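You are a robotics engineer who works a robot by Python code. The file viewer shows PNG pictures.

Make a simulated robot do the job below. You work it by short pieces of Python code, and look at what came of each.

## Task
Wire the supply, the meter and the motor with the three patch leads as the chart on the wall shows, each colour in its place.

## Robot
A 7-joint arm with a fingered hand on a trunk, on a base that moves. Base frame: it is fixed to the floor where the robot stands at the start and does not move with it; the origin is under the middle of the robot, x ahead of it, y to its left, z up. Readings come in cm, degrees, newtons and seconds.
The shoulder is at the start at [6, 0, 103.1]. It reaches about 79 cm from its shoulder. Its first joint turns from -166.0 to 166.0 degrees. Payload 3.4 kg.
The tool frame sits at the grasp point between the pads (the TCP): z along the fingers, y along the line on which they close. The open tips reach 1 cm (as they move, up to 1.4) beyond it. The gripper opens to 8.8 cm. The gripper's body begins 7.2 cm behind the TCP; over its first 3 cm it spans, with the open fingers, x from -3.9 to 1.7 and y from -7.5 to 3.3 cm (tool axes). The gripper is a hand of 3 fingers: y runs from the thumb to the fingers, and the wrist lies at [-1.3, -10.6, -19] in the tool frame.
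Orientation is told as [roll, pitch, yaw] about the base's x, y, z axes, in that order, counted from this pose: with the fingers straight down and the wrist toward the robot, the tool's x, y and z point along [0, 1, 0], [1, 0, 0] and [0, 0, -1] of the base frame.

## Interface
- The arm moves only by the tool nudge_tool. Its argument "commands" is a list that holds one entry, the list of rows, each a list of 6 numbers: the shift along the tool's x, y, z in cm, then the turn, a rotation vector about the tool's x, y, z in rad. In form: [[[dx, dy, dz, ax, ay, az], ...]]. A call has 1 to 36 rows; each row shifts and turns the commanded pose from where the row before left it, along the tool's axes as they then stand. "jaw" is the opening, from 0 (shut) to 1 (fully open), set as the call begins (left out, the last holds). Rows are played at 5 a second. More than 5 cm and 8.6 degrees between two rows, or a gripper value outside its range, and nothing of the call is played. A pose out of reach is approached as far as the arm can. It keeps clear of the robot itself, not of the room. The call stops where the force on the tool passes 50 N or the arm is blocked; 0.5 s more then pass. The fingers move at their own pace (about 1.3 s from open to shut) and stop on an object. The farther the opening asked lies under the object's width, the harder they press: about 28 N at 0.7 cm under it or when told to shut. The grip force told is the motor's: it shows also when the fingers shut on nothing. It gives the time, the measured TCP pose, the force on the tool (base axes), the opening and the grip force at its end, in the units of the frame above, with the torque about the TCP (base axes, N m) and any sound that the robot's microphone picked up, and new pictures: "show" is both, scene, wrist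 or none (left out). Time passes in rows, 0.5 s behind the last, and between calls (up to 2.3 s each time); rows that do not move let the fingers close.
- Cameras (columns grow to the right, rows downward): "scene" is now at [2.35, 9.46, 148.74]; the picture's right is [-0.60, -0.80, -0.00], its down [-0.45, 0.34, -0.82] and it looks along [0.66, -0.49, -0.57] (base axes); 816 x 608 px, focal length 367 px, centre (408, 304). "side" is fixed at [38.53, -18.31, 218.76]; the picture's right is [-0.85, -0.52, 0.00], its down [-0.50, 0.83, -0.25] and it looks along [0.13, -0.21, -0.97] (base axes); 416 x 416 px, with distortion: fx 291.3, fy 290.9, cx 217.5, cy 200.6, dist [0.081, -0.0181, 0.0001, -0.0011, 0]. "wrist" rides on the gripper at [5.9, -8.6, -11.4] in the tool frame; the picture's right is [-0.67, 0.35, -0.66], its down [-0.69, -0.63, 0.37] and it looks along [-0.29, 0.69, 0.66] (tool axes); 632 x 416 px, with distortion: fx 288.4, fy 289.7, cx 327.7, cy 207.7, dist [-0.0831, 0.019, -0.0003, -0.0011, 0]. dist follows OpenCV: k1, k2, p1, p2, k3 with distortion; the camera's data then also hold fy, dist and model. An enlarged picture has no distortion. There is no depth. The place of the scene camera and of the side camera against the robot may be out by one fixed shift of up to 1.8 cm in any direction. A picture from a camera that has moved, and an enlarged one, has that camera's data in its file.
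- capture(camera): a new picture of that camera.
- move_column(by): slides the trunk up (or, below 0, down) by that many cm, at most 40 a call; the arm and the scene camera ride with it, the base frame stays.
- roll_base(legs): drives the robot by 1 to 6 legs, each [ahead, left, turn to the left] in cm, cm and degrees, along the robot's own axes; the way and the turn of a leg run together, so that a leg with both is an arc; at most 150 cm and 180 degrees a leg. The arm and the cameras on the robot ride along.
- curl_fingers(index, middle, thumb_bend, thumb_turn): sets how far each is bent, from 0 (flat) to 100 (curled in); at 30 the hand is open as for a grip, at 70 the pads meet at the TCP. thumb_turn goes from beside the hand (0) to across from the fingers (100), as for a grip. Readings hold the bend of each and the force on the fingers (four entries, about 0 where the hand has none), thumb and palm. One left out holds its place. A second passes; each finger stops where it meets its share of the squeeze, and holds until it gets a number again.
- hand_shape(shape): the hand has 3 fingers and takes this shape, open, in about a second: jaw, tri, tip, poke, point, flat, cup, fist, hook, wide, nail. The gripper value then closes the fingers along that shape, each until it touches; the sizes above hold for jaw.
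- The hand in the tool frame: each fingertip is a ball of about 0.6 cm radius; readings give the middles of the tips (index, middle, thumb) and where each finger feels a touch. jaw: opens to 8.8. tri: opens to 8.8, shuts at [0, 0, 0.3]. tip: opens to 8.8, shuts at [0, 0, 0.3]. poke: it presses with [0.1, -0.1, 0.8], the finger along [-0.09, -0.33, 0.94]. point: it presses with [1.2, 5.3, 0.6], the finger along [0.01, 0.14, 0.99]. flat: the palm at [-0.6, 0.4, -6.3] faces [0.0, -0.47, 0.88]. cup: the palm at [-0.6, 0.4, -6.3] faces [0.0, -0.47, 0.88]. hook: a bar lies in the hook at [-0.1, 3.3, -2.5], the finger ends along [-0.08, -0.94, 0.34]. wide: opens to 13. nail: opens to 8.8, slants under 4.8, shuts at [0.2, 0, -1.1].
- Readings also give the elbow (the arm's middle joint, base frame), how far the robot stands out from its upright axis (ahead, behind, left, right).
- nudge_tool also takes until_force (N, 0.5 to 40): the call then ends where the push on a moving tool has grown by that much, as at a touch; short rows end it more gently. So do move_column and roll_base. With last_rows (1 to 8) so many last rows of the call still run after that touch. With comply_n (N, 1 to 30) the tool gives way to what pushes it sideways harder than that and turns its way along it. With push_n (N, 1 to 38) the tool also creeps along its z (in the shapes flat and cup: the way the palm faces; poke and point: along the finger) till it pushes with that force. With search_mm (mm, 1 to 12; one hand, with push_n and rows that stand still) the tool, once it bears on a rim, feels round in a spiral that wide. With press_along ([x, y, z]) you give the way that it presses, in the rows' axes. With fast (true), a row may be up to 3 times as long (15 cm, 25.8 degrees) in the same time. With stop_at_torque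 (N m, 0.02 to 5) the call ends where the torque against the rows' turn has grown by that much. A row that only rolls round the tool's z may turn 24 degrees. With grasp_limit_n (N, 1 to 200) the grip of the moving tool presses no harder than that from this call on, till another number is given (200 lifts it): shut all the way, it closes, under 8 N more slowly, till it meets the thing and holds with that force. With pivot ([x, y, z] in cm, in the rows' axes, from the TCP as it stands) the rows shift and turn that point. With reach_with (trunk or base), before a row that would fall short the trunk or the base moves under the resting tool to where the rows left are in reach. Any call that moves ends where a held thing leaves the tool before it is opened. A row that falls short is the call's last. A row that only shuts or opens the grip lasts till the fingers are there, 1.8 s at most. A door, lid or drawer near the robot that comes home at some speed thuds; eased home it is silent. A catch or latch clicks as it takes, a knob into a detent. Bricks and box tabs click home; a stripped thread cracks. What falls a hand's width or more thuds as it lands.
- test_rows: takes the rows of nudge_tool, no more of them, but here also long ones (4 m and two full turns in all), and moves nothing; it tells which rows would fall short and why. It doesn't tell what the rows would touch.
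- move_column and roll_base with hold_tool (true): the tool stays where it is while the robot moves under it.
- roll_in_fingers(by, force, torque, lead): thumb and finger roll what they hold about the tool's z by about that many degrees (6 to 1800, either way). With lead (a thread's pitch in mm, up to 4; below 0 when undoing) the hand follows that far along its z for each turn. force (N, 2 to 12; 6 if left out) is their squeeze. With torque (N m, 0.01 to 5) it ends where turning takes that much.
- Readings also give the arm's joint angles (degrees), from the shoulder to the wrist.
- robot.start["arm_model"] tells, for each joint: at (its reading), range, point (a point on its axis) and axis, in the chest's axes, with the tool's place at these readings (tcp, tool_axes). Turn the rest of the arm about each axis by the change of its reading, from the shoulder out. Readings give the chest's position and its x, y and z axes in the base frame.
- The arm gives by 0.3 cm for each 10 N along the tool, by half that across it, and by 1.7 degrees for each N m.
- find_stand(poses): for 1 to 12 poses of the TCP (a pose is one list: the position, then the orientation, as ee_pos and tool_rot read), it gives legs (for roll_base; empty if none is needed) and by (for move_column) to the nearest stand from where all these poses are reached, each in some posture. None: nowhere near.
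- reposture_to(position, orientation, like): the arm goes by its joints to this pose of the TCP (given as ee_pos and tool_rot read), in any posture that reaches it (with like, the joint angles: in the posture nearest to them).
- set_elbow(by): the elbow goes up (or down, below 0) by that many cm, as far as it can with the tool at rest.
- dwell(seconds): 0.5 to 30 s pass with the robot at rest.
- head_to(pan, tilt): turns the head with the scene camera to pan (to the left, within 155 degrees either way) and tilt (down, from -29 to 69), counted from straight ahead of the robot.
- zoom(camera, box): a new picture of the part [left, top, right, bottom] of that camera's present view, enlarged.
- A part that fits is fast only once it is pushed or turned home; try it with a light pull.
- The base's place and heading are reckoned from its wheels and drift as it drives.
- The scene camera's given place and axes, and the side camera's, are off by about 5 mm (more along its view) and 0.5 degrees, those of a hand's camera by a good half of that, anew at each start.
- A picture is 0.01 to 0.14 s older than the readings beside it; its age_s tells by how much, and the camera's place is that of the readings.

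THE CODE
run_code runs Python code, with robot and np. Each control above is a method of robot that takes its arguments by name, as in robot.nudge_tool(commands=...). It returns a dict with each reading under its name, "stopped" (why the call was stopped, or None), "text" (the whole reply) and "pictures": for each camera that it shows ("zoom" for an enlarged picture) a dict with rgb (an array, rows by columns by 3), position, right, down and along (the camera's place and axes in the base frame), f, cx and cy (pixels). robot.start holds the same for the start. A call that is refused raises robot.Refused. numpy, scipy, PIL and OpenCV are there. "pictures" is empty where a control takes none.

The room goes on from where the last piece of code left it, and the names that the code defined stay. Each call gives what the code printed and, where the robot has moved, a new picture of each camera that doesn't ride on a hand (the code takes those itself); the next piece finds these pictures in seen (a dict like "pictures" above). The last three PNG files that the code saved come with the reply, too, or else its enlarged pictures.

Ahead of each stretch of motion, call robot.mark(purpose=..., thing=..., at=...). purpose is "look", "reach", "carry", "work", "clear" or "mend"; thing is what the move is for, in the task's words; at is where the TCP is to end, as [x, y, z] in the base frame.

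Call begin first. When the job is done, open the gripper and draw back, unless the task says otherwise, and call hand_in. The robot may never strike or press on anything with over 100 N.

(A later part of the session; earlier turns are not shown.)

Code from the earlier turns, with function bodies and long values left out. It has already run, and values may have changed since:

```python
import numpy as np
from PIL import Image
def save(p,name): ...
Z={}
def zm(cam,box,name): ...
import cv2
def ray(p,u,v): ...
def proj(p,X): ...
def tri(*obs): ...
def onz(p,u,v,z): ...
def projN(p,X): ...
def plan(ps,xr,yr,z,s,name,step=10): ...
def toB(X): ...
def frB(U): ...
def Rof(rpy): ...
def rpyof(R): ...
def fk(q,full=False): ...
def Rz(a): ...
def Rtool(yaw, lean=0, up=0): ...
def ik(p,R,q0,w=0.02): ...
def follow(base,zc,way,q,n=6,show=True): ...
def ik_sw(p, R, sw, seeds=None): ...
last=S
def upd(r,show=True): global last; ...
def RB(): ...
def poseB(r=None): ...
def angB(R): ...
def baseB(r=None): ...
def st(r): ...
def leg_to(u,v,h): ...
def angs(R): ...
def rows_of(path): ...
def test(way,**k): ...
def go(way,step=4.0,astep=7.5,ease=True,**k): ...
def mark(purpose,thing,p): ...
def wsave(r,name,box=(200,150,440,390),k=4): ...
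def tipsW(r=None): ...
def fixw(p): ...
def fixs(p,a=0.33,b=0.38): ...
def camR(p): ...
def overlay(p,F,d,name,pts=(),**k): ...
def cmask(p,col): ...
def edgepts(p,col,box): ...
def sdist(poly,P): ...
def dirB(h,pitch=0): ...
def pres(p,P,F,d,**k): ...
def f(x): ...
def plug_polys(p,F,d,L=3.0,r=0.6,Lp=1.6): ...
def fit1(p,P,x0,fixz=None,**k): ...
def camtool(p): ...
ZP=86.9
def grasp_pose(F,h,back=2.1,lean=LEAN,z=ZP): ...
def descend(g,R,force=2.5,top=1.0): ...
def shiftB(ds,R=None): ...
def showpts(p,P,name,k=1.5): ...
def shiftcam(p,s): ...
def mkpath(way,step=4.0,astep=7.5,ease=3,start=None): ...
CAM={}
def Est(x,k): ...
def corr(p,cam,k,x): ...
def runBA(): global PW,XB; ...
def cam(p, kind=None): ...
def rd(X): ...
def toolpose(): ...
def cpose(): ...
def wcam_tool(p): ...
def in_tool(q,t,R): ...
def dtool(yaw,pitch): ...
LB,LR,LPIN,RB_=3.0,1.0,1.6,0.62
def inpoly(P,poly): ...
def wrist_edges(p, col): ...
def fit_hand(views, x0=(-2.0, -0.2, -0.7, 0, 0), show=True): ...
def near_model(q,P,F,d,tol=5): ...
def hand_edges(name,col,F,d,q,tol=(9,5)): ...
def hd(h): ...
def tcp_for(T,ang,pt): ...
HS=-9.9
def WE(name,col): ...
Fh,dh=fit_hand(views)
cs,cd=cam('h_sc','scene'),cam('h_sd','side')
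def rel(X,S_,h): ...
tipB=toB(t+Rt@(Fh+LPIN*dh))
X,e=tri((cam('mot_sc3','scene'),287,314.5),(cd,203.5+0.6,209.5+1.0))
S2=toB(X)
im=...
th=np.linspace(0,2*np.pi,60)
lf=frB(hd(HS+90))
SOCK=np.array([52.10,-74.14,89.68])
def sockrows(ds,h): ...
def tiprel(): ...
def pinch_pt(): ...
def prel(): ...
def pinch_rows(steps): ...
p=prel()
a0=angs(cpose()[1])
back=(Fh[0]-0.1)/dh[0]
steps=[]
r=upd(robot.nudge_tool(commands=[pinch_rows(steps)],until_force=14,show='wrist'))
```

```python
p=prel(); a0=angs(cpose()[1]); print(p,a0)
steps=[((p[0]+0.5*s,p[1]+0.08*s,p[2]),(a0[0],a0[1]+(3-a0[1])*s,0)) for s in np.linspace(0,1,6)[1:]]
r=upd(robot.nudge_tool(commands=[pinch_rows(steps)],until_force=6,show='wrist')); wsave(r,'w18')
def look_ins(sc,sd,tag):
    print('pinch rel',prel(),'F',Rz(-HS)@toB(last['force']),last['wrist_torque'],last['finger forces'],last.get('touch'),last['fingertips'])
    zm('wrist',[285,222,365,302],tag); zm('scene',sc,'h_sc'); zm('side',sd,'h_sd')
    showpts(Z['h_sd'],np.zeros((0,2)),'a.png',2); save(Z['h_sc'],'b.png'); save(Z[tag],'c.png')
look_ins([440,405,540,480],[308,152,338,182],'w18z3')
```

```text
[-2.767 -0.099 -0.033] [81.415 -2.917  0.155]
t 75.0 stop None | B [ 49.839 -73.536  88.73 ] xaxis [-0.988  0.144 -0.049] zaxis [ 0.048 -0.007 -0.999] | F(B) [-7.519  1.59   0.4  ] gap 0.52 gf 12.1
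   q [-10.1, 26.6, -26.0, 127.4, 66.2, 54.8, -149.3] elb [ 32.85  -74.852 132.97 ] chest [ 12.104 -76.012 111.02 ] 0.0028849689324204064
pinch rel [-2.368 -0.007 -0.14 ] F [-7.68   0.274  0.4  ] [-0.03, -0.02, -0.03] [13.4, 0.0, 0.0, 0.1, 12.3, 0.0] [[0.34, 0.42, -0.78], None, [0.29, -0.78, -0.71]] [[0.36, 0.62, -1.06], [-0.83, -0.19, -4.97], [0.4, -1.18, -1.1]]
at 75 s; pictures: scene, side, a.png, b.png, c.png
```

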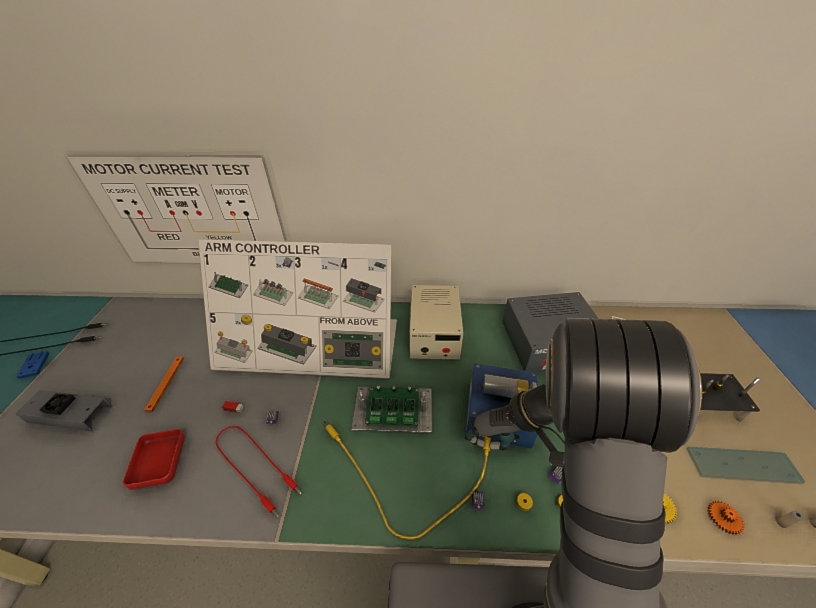

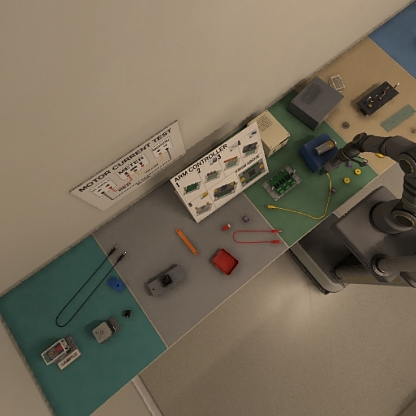

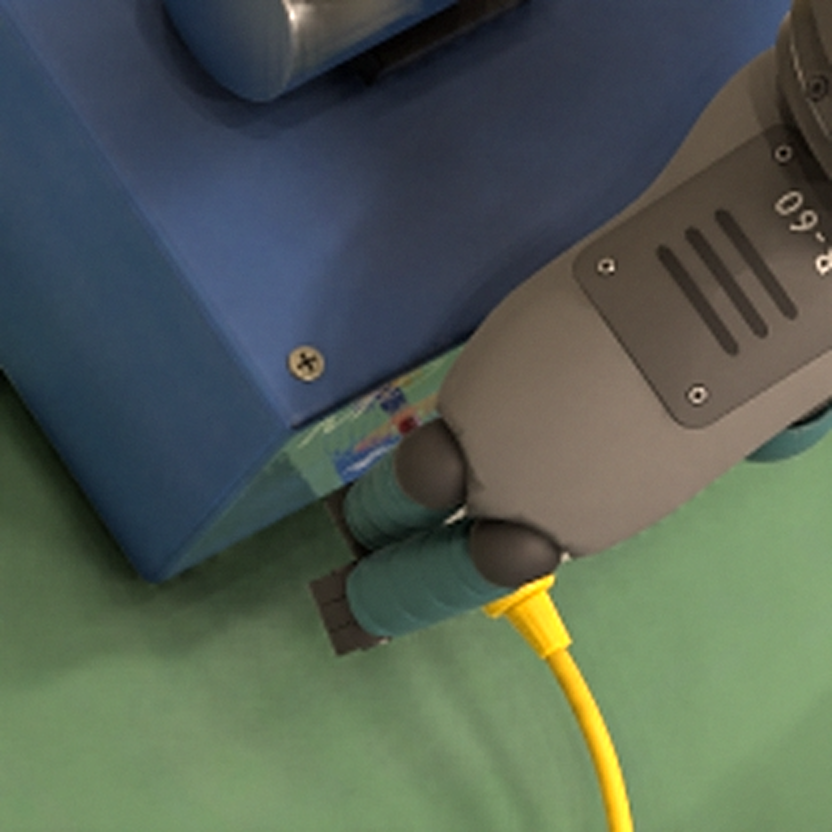

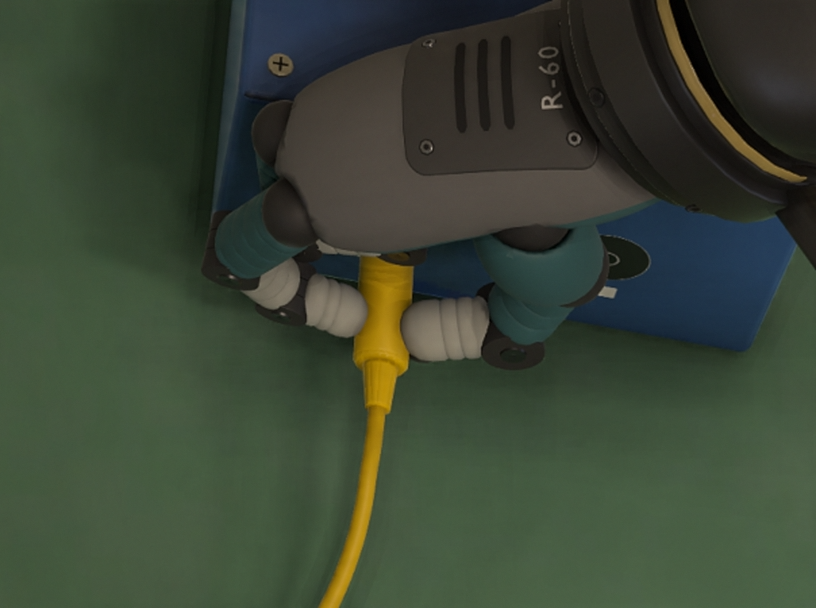

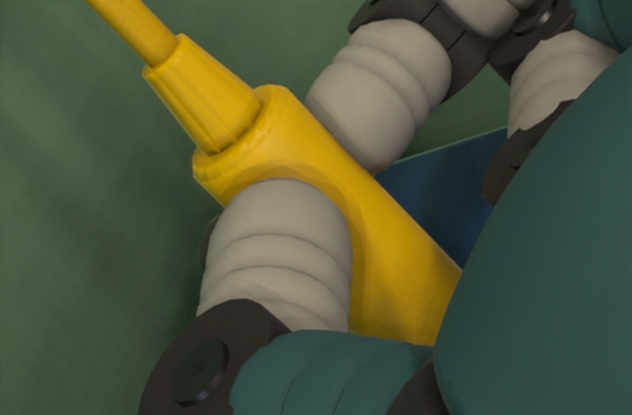

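```python
def refcam(name,kind,X,px):
    q=cam(name,kind); o,d=ray(q,*px); v=X-o; q['position']=q['position']+(v-d*(v@d)); return q
SCR=frB(rd(PW['motFL']))
cs=refcam('h_sc','scene',SCR,(280.5,64.5)); cd=refcam('h_sd','side',SCR,(153.3,181.5))
X,e=tri((cs,378,410),(cd,278.5,325.5)); print('relief end rel',rel(toB(X),SOCK,HS),e)
X,e=tri((cs,380.5,364),(cd,259.5,295)); print('rear rel',rel(toB(X),SOCK,HS),e)
print(rel(toB(onz(cs,378,410,89.68)),SOCK,HS),rel(toB(onz(cd,278.5,325.5,89.68)),SOCK,HS))
a=overlay(cs,frB(SOCK),frB(hd(HS)),None,L=LB,r=RB_); b=overlay(cd,frB(SOCK),frB(hd(HS)),None,L=LB,r=RB_)
Image.fromarray(np.hstack([a[100:516,180:600],b])).resize((1254,624)).save('a.png')
```

```text
relief end rel [-4.687  0.051 -0.035] [0.0, 0.0]
rear rel [-3.504  0.004 -0.117] [0.05, 0.05]
[-4.706  0.056  0.   ] [-4.69   0.068  0.   ]
at 75 s; pictures: a.png
```

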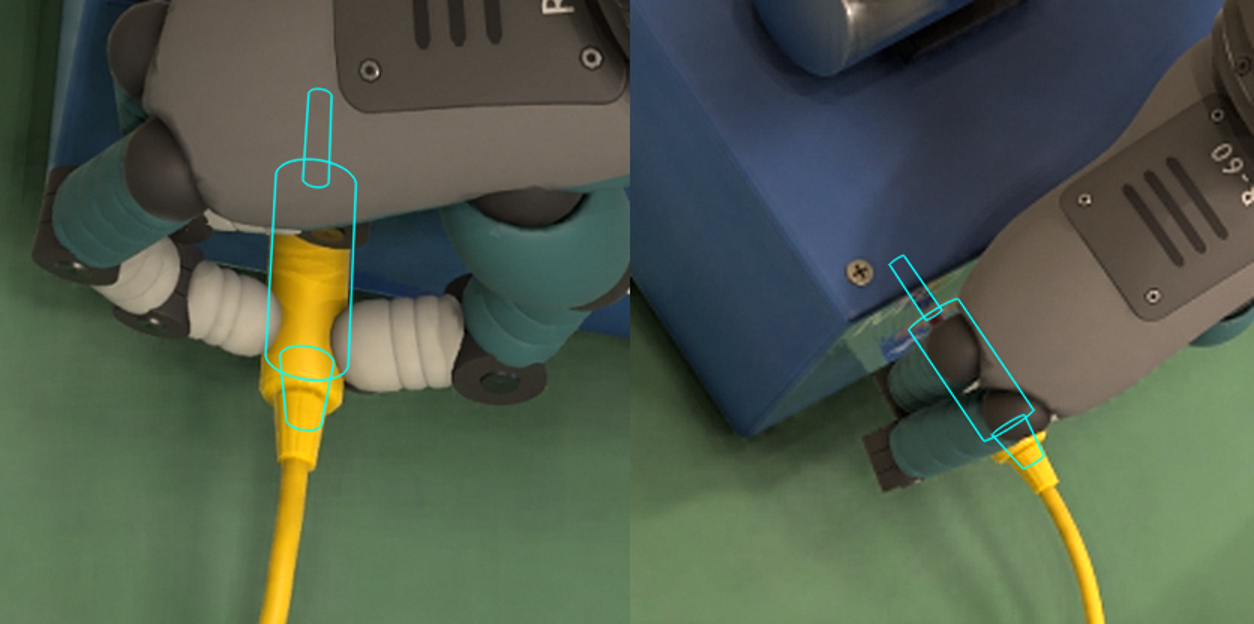

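```python
p=prel(); a0=angs(cpose()[1]); print(p,a0)
steps=[((p[0],p[1],p[2]),(a0[0],a0[1],0))]*2+[((p[0]+0.95*s,p[1],p[2]+0.03*s),(a0[0],a0[1]+(8-a0[1])*min(1,1.5*s),0)) for s in np.linspace(0,1,8)[1:]]
r=upd(robot.nudge_tool(commands=[pinch_rows(steps)],jaw=0.0,grasp_limit_n=24,until_force=9,show='wrist')); wsave(r,'w19'); print(r['text'][:400])
look_ins([440,405,540,480],[308,152,338,182],'w19z3')
```

```text
[-2.368 -0.007 -0.14 ] [81.689  2.702 -0.041]
t 77.7 stop stopped in row 9: the force on the tool changed by as much as was asked; the commanded pose now lies on the row's line, as far along as the tool got | B [ 50.657 -73.671  88.87 ] xaxis [-0.978  0.146 -0.15 ] zaxis [ 0.148 -0.024 -0.989] | F(B) [-1.532  0.393 -0.5  ] gap 0.29 gf 24.1
   q [-9.0, 24.3, -24.9, 130.5, 71.1, 51.3, -157.0] elb [ 31.812 -75.503 133.68 ] chest [ 12.093 -76.069 111.11 ] -0.0024886371889110137
t: 77.7
ee_pos: [21.95, -86.67, 88.87]
tool_rot: [-8.6, 0.1, 61.2]
force: [-1.3, 0.9, -0.5]
wrist_torque: [0.04, 0.02, -0.02]
finger_gap: 0.29
grasp_force: 24.1
shape: nail
bend: [74.0, 100.0, 50.0, 100.0]
finger forces: [24.6, 0.0, 0.1, 0.0, 25.4, 0.0]
fingertips: [[0.3, 0.72, -1.0], [-0.83, -0.19, -4.97], [0.55, -1.08, -1.13]]
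touch: [[0.04, 0.36, -0.71], -, [0.33, -0.76, -0.76]]
joint angles: [
pinch rel [-1.761 -0.023  0.005] F [-1.576  0.124 -0.5  ] [0.04, 0.02, -0.02] [24.6, 0.0, 0.1, 0.0, 25.4, 0.0] [[0.04, 0.36, -0.71], None, [0.33, -0.76, -0.76]] [[0.3, 0.72, -1.0], [-0.83, -0.19, -4.97], [0.55, -1.08, -1.13]]
at 78 s; pictures: scene, side, a.png, b.png, c.png
```

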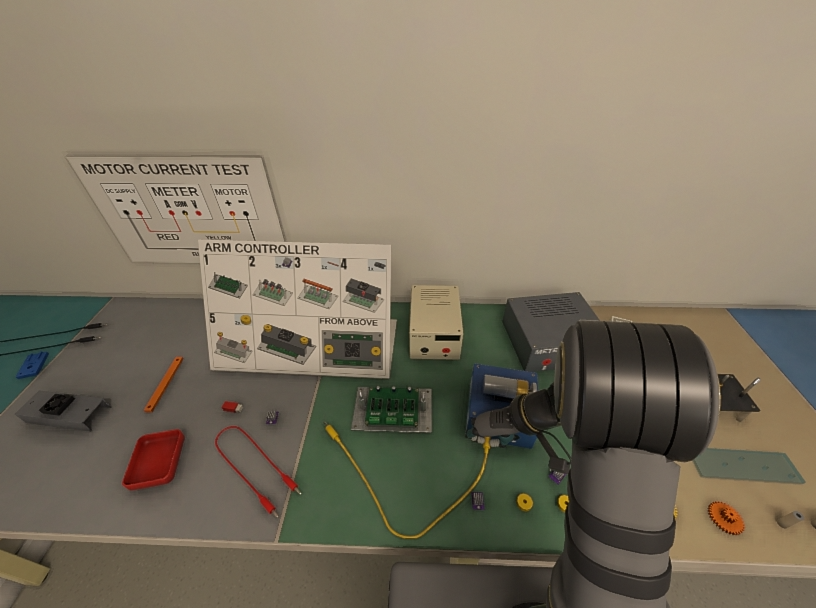

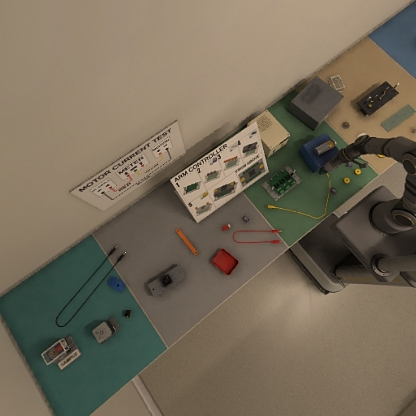

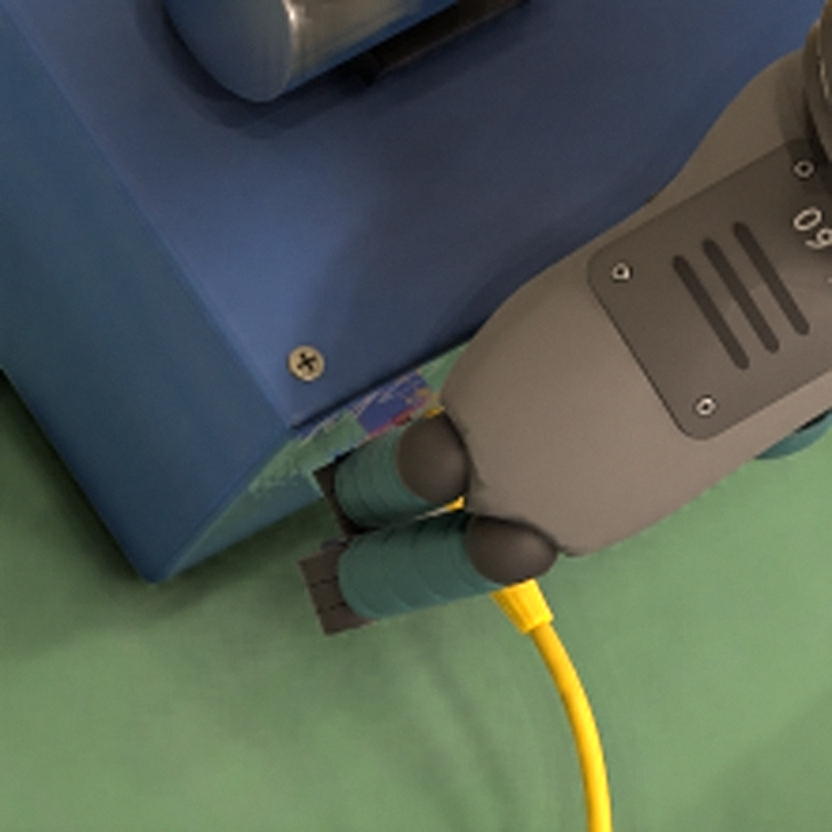

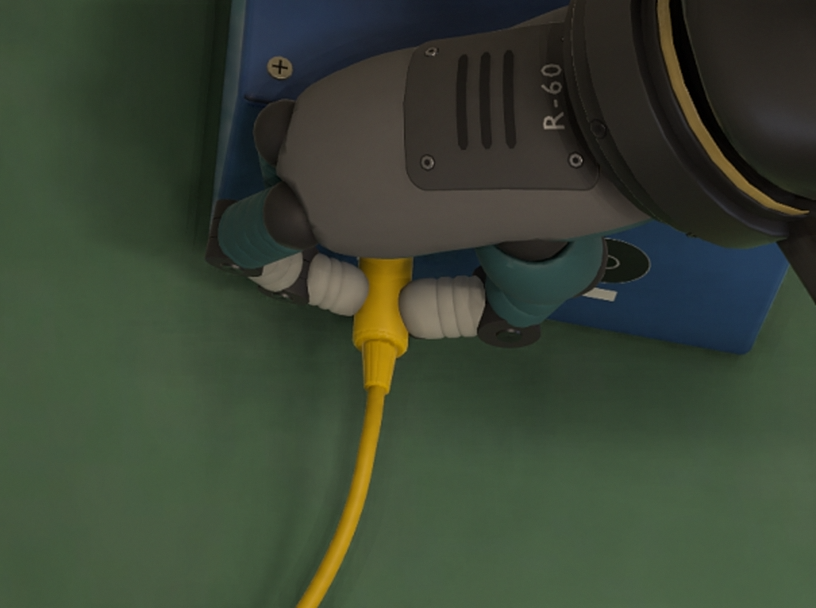

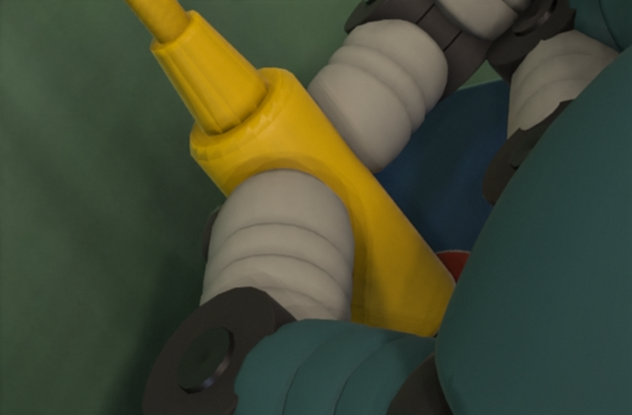

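```python
cs=refcam('h_sc','scene',SCR,(280,68)); cd=refcam('h_sd','side',SCR,(153.3,181.5))
X,e=tri((cs,377,389),(cd,269.5,313)); print('relief end rel',rel(toB(X),SOCK,HS),e)
print(rel(toB(onz(cs,377,389,89.68)),SOCK,HS),rel(toB(onz(cd,269.5,313,89.68)),SOCK,HS))
a=overlay(cs,frB(SOCK),frB(hd(HS)),None,L=LB,r=RB_); b=overlay(cd,frB(SOCK),frB(hd(HS)),None,L=LB,r=RB_)
Image.fromarray(np.hstack([a[100:516,180:600],b])).resize((1254,624)).save('a.png')
zm('wrist',[320,235,400,315],'a_w'); c=overlay(cam('a_w','wrist'),frB(SOCK),frB(hd(HS)),'b.png',L=LB,r=RB_)
```

```text
relief end rel [-4.178  0.116  0.081] [0.01, 0.01]
[-4.126  0.099  0.   ] [-4.176  0.084  0.   ]
at 78 s; pictures: a.png, a_w.png, b.png
```

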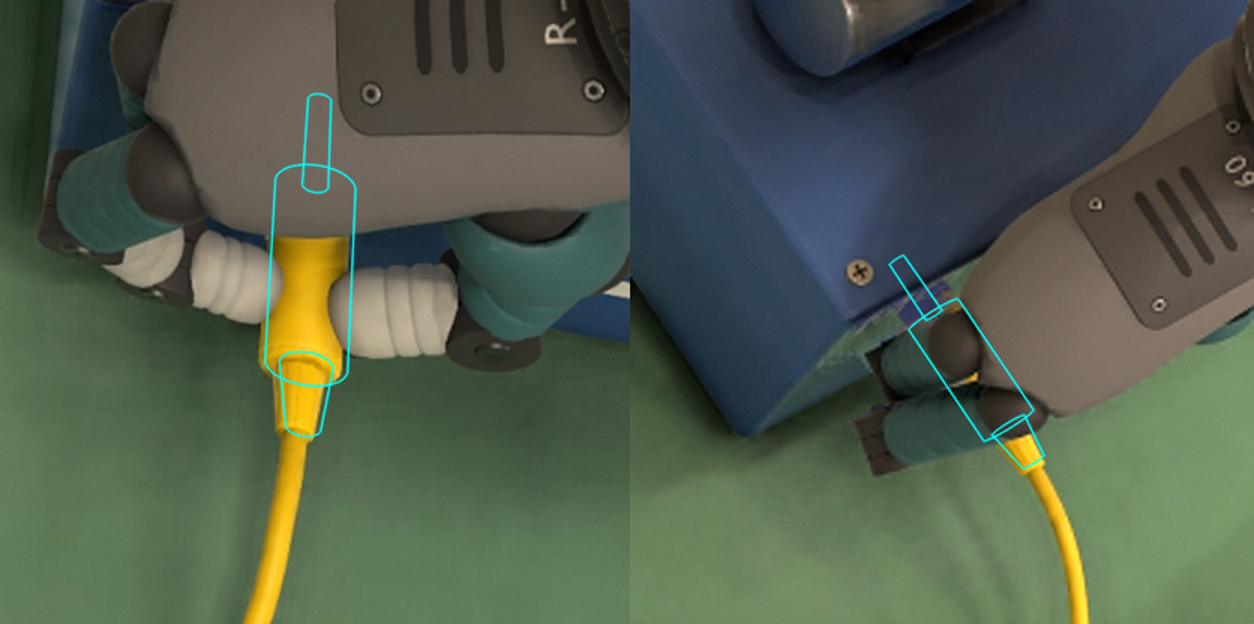

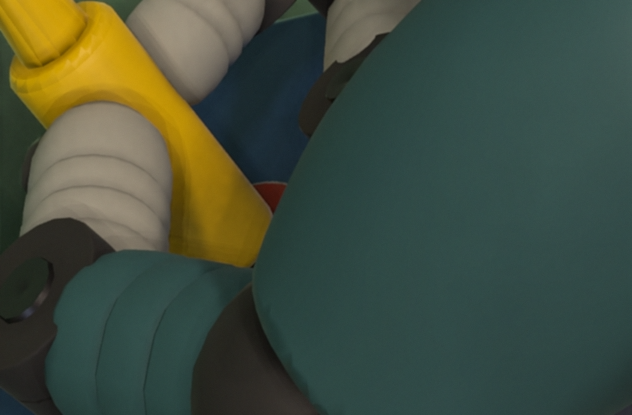

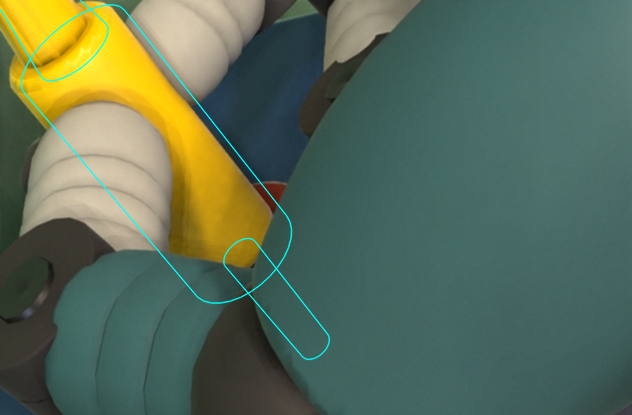

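```python
r=upd(robot.nudge_tool(commands=[sockrows([(0.1,0,0)]*6,HS)],until_force=14)); print(r['text'][:200])
look_ins([440,405,540,480],[308,152,338,182],'w20z3')
```

```text
t 79.3 stop None | B [ 50.842 -73.624  88.79 ] xaxis [-0.979  0.144 -0.146] zaxis [ 0.144 -0.023 -0.989] | F(B) [-11.85    1.481   2.1  ] gap 0.29 gf 24.1
   q [-8.9, 25.1, -24.7, 129.6, 70.9, 51.5, -156.5] elb [ 32.456 -75.457 133.24 ] chest [ 12.061 -75.953 111.11 ] 0.0028849689324204064
t: 79.3
ee_pos: [22.14, -86.69, 88.79]
tool_rot: [-8.4, 0.1, 61.3]
force: [-10.6, 5.5, 2.1]
wrist_torque: [-0.01, -0.04, -0.05]
finger_gap: 0.29
grasp_force: 24.1
shape: nail
bend: [74.0, 100.0, 50.0,
pinch rel [-1.489  0.071 -0.066] F [-11.928  -0.579   2.1  ] [-0.01, -0.04, -0.05] [24.2, 0.0, 0.0, 0.0, 26.1, 0.0] [[0.02, 0.41, -0.7], None, [0.37, -0.72, -0.7]] [[0.3, 0.72, -1.0], [-0.83, -0.19, -4.97], [0.55, -1.08, -1.13]]
at 79 s; pictures: scene, side, a.png, b.png, c.png
```

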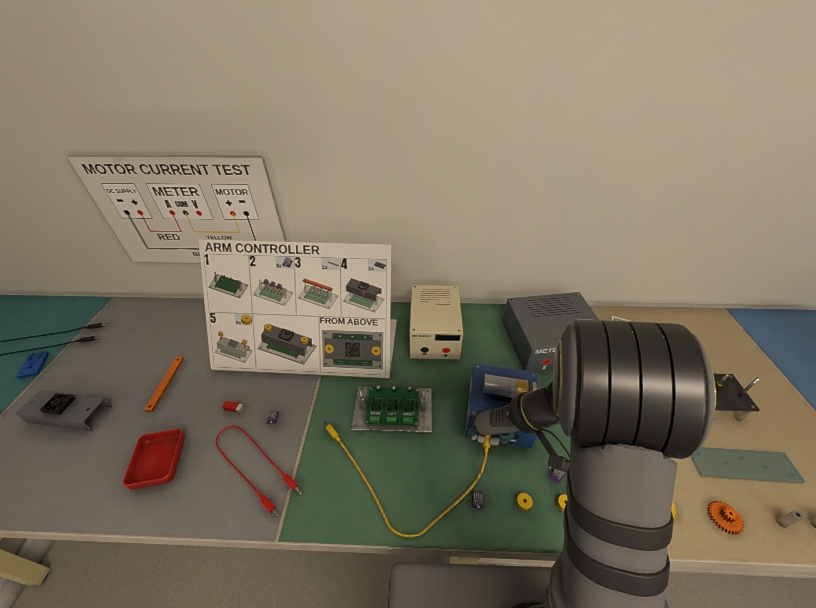

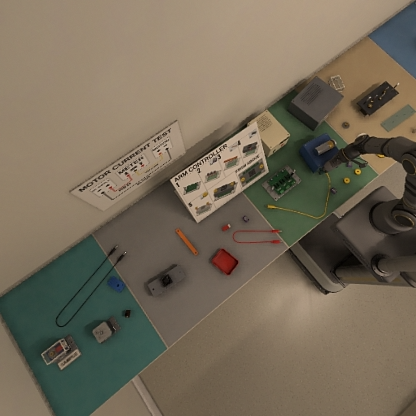

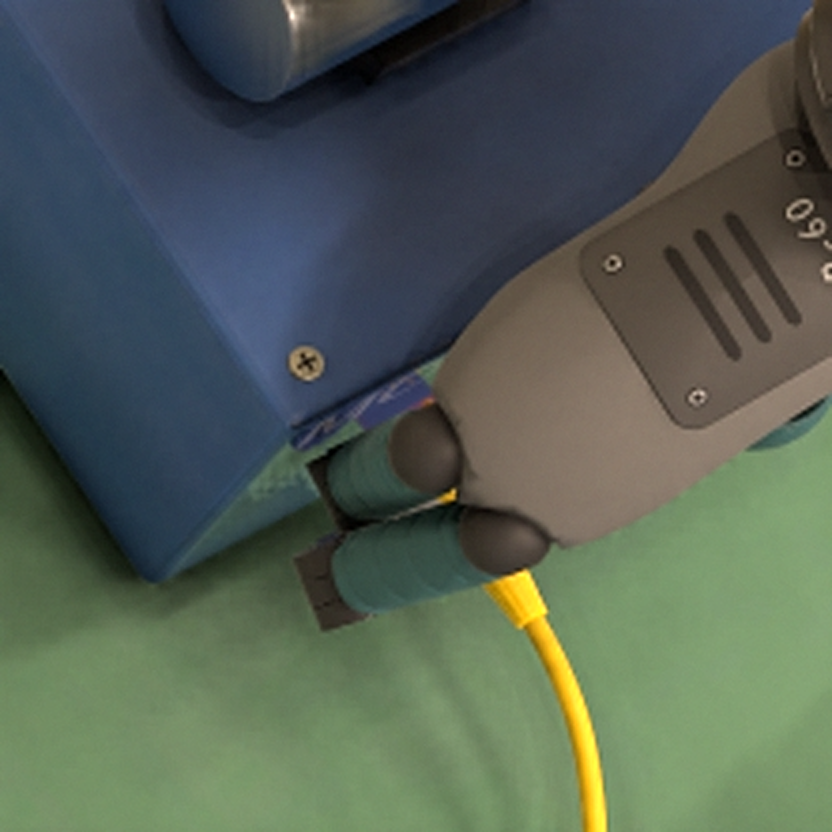

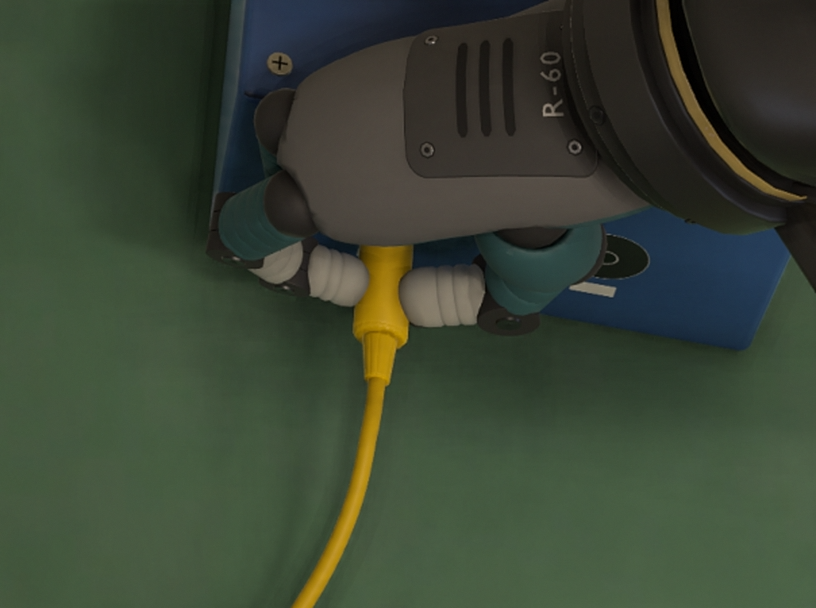

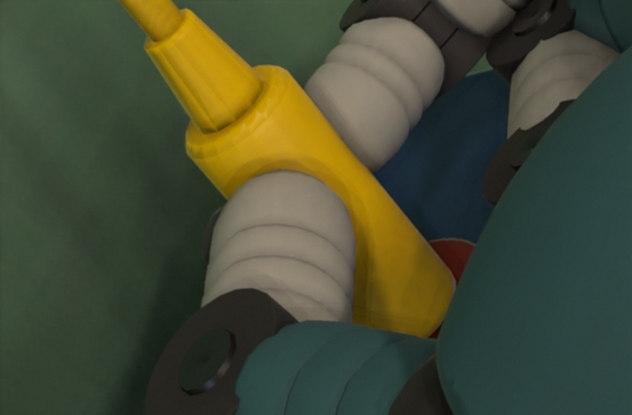

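```python
prev=Z['h_sd']['rgb'].copy()
r=upd(robot.nudge_tool(commands=[sockrows([(0.1,0,0)]*2,HS)]))
look_ins([440,405,540,480],[308,152,338,182],'w20z3')
```

```text
t 80.0 stop None | B [ 50.889 -73.606  88.8  ] xaxis [-0.979  0.144 -0.144] zaxis [ 0.142 -0.025 -0.99 ] | F(B) [-17.251   0.229  -1.   ] gap 0.3 gf 23.8
   q [-8.9, 25.2, -24.7, 129.3, 70.8, 51.6, -156.1] elb [ 32.456 -75.457 133.24 ] chest [ 11.895 -76.111 110.96 ] 0.0028849689324204064
pinch rel [-1.452  0.035 -0.008] F [-17.034  -2.74   -1.   ] [-0.01, -0.02, -0.03] [24.0, 0.0, 0.1, 0.0, 26.9, 0.1] [[0.05, 0.36, -0.72], None, [0.24, -0.7, -0.73]] [[0.3, 0.72, -1.0], [-0.83, -0.19, -4.97], [0.55, -1.08, -1.13]]
at 80 s; pictures: scene, side, a.png, b.png, c.png
```

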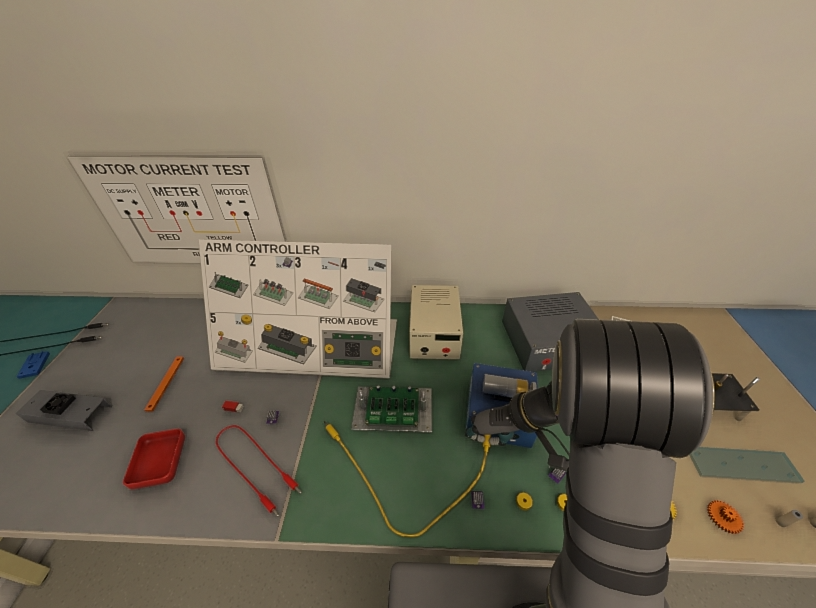

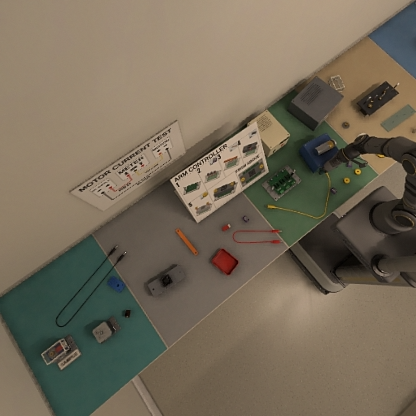

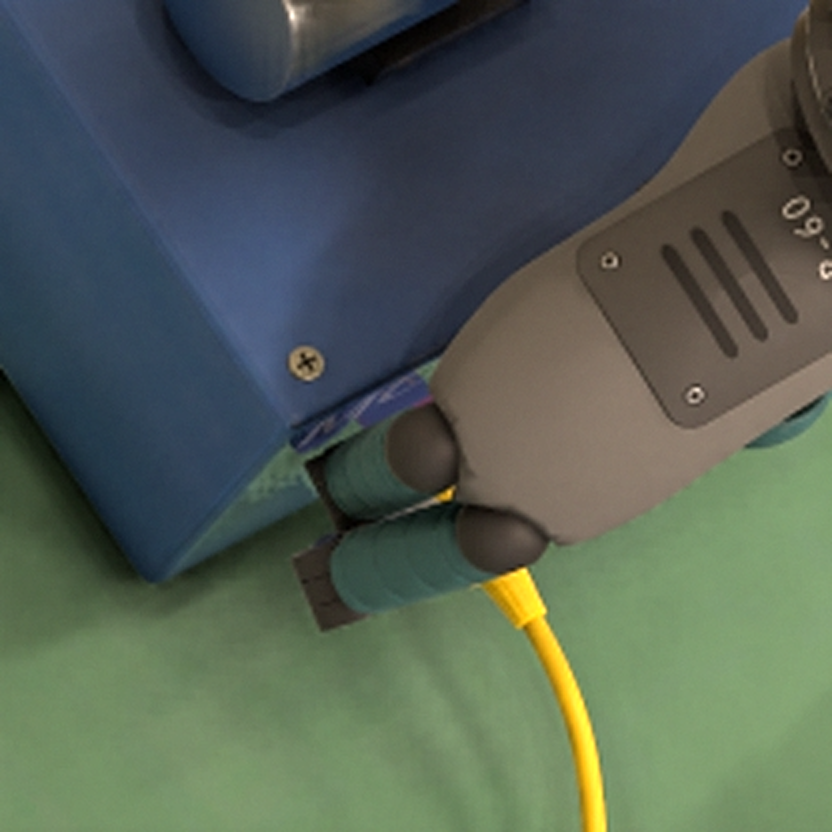

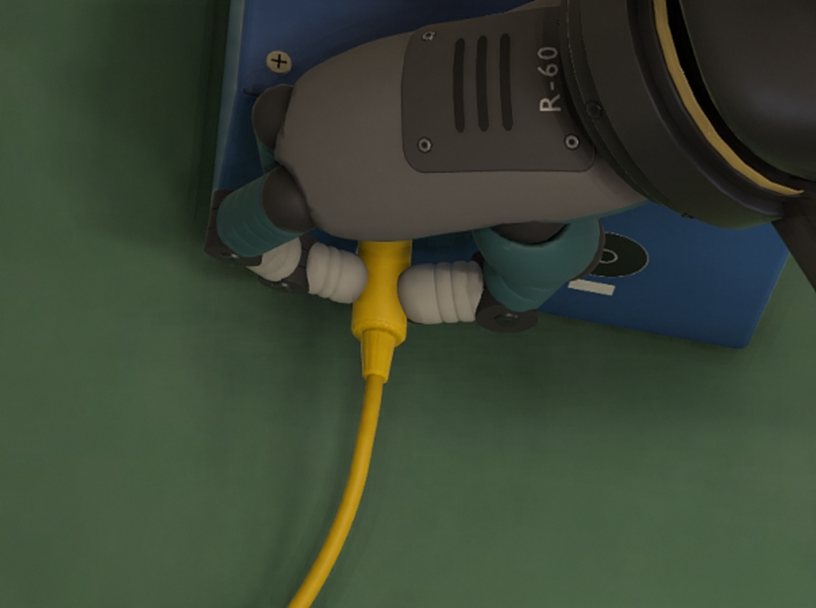

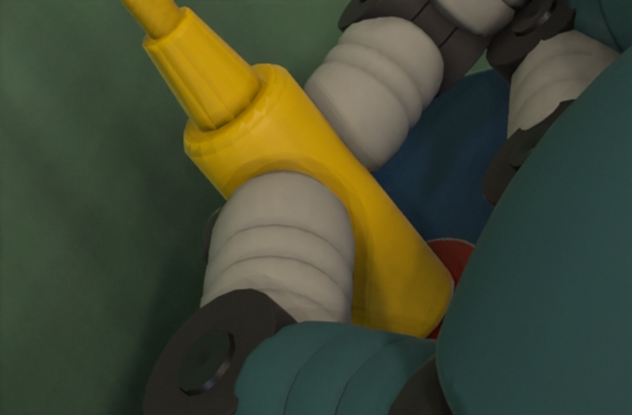

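```python
r=upd(robot.nudge_tool(commands=[sockrows([(-0.25,-0.03,0)]*3+[(0,0,0)]*2,HS)])); print(Rz(-HS)@toB(r['mean force']))
look_ins([440,405,540,480],[308,152,338,182],'w20z3')
zm('scene',[290,385,400,467],'y_sc4'); save(Z['h_sd'],'a.png')
zm('scene',[495,300,595,375],'met_sc4')
```

```text
t 81.1 stop None | B [ 50.561 -73.845  88.8  ] xaxis [-0.978  0.146 -0.148] zaxis [ 0.146 -0.024 -0.989] | F(B) [-3.605 -0.054 -0.2  ] gap 0.31 gf 23.6
   q [-8.7, 24.6, -24.7, 130.2, 71.1, 51.3, -156.9] elb [ 31.994 -75.361 133.54 ] chest [ 12.146 -75.954 111.05 ] 0.0028849689324204064
[-2.955 -0.251  0.   ]
pinch rel [-1.68  -0.126 -0.032] F [-3.542 -0.673 -0.2  ] [0.01, 0.0, -0.09] [24.5, 0.0, 0.0, 0.0, 26.4, 0.1] [[0.1, 0.4, -0.73], None, [0.25, -0.65, -0.81]] [[0.3, 0.72, -1.0], [-0.83, -0.19, -4.97], [0.39, -1.08, -1.21]]
at 81 s; pictures: scene, side, y_sc4.png, a.png, met_sc4.png
```

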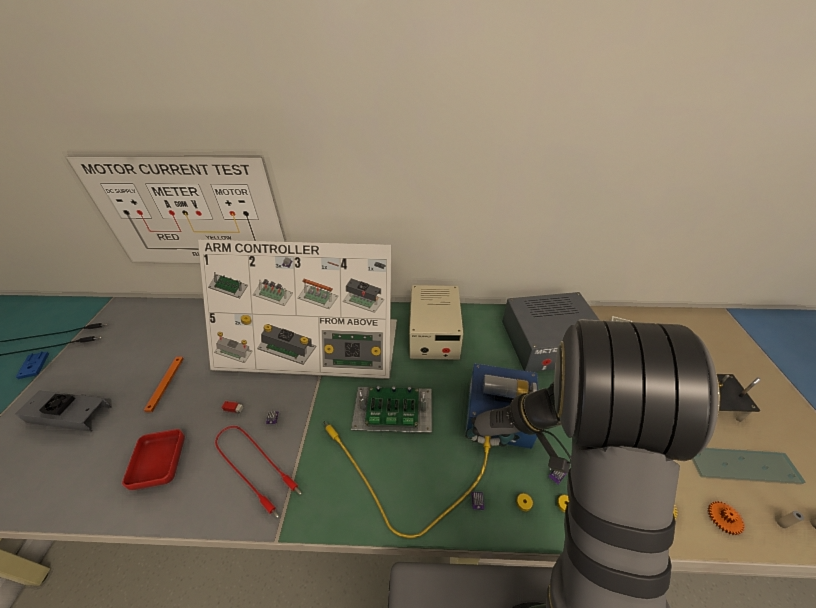

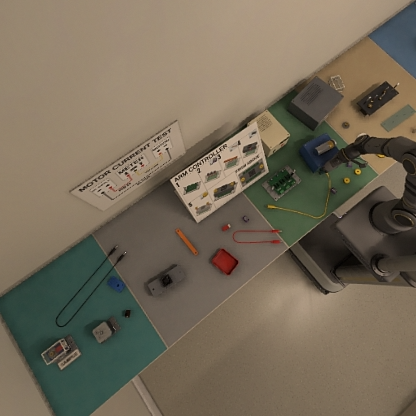

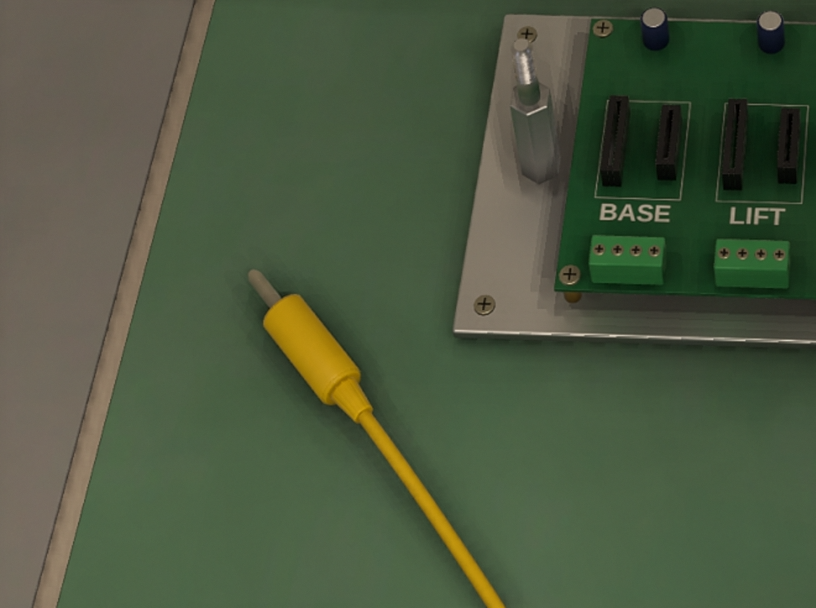

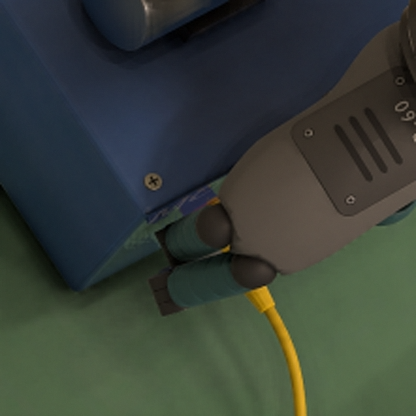

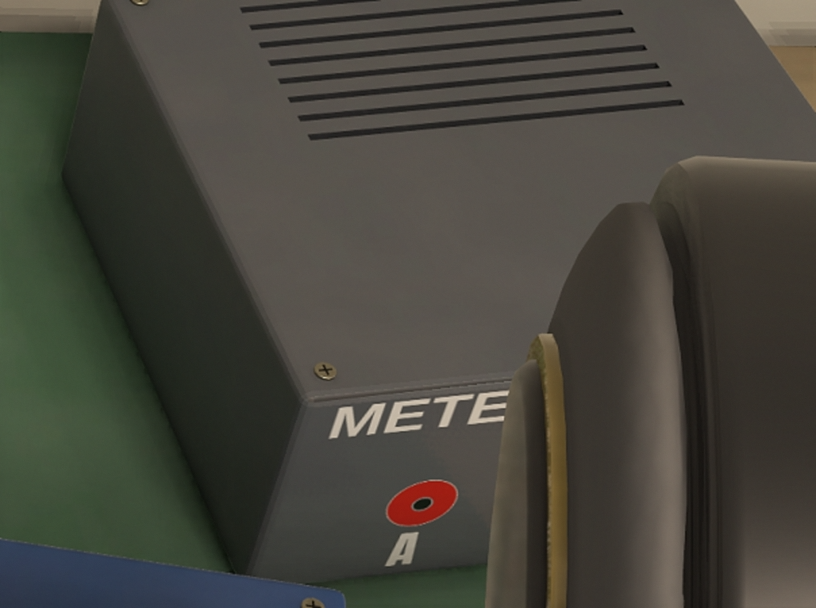

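```python
r=upd(robot.nudge_tool(commands=[sockrows([(-0.15,0,0)]*2+[(0,0,0)]*2,HS)])); print(Rz(-HS)@toB(r['mean force']))
zm('side',[308,152,338,182],'h_sd'); showpts(Z['h_sd'],np.zeros((0,2)),'a.png',2)
q=cam('y_sc4','scene'); P=edgepts(Z['y_sc4'],'y',(255,285,375,412))
x,e=fit1(q,P,[53.5,-42,ZP,32],fixz=ZP,r=RB_,L=LB); print(x,e); PL=x.copy()
overlay(q,frB([x[0],x[1],ZP]),dirB(x[3]),'b.png',r=RB_,L=LB)
print('pcbFL check',proj(q,frB(rd(PW['pcbFL']))),'(484.5,304.5)')
for n in ['met_sc3','met_sc4','y_sc4']: CAM[n]=('scene',2)
zm('side',[280,68,352,140],'met_sd'); CAM['met_sd']=('side',0); showpts(Z['met_sd'],np.zeros((0,2)),'c.png',2)
```

```text
t 82.0 stop None | B [ 50.535 -73.833  88.92 ] xaxis [-0.978  0.149 -0.148] zaxis [ 0.146 -0.024 -0.989] | F(B) [ 2.534 -3.967 -2.1  ] gap 0.24 gf 24.9
   q [-8.8, 24.0, -24.7, 130.9, 71.1, 51.0, -156.9] elb [ 31.486 -75.229 133.75 ] chest [ 12.296 -75.984 111.08 ] -0.0024886371889110137
[ 2.643 -1.898 -1.26 ]
[ 53.95  -42.504  86.9    43.827] 0.7980389637699363
pcbFL check [485.893 303.29 ] (484.5,304.5)
at 82 s; pictures: scene, side, b.png, met_sd.png, c.png
```

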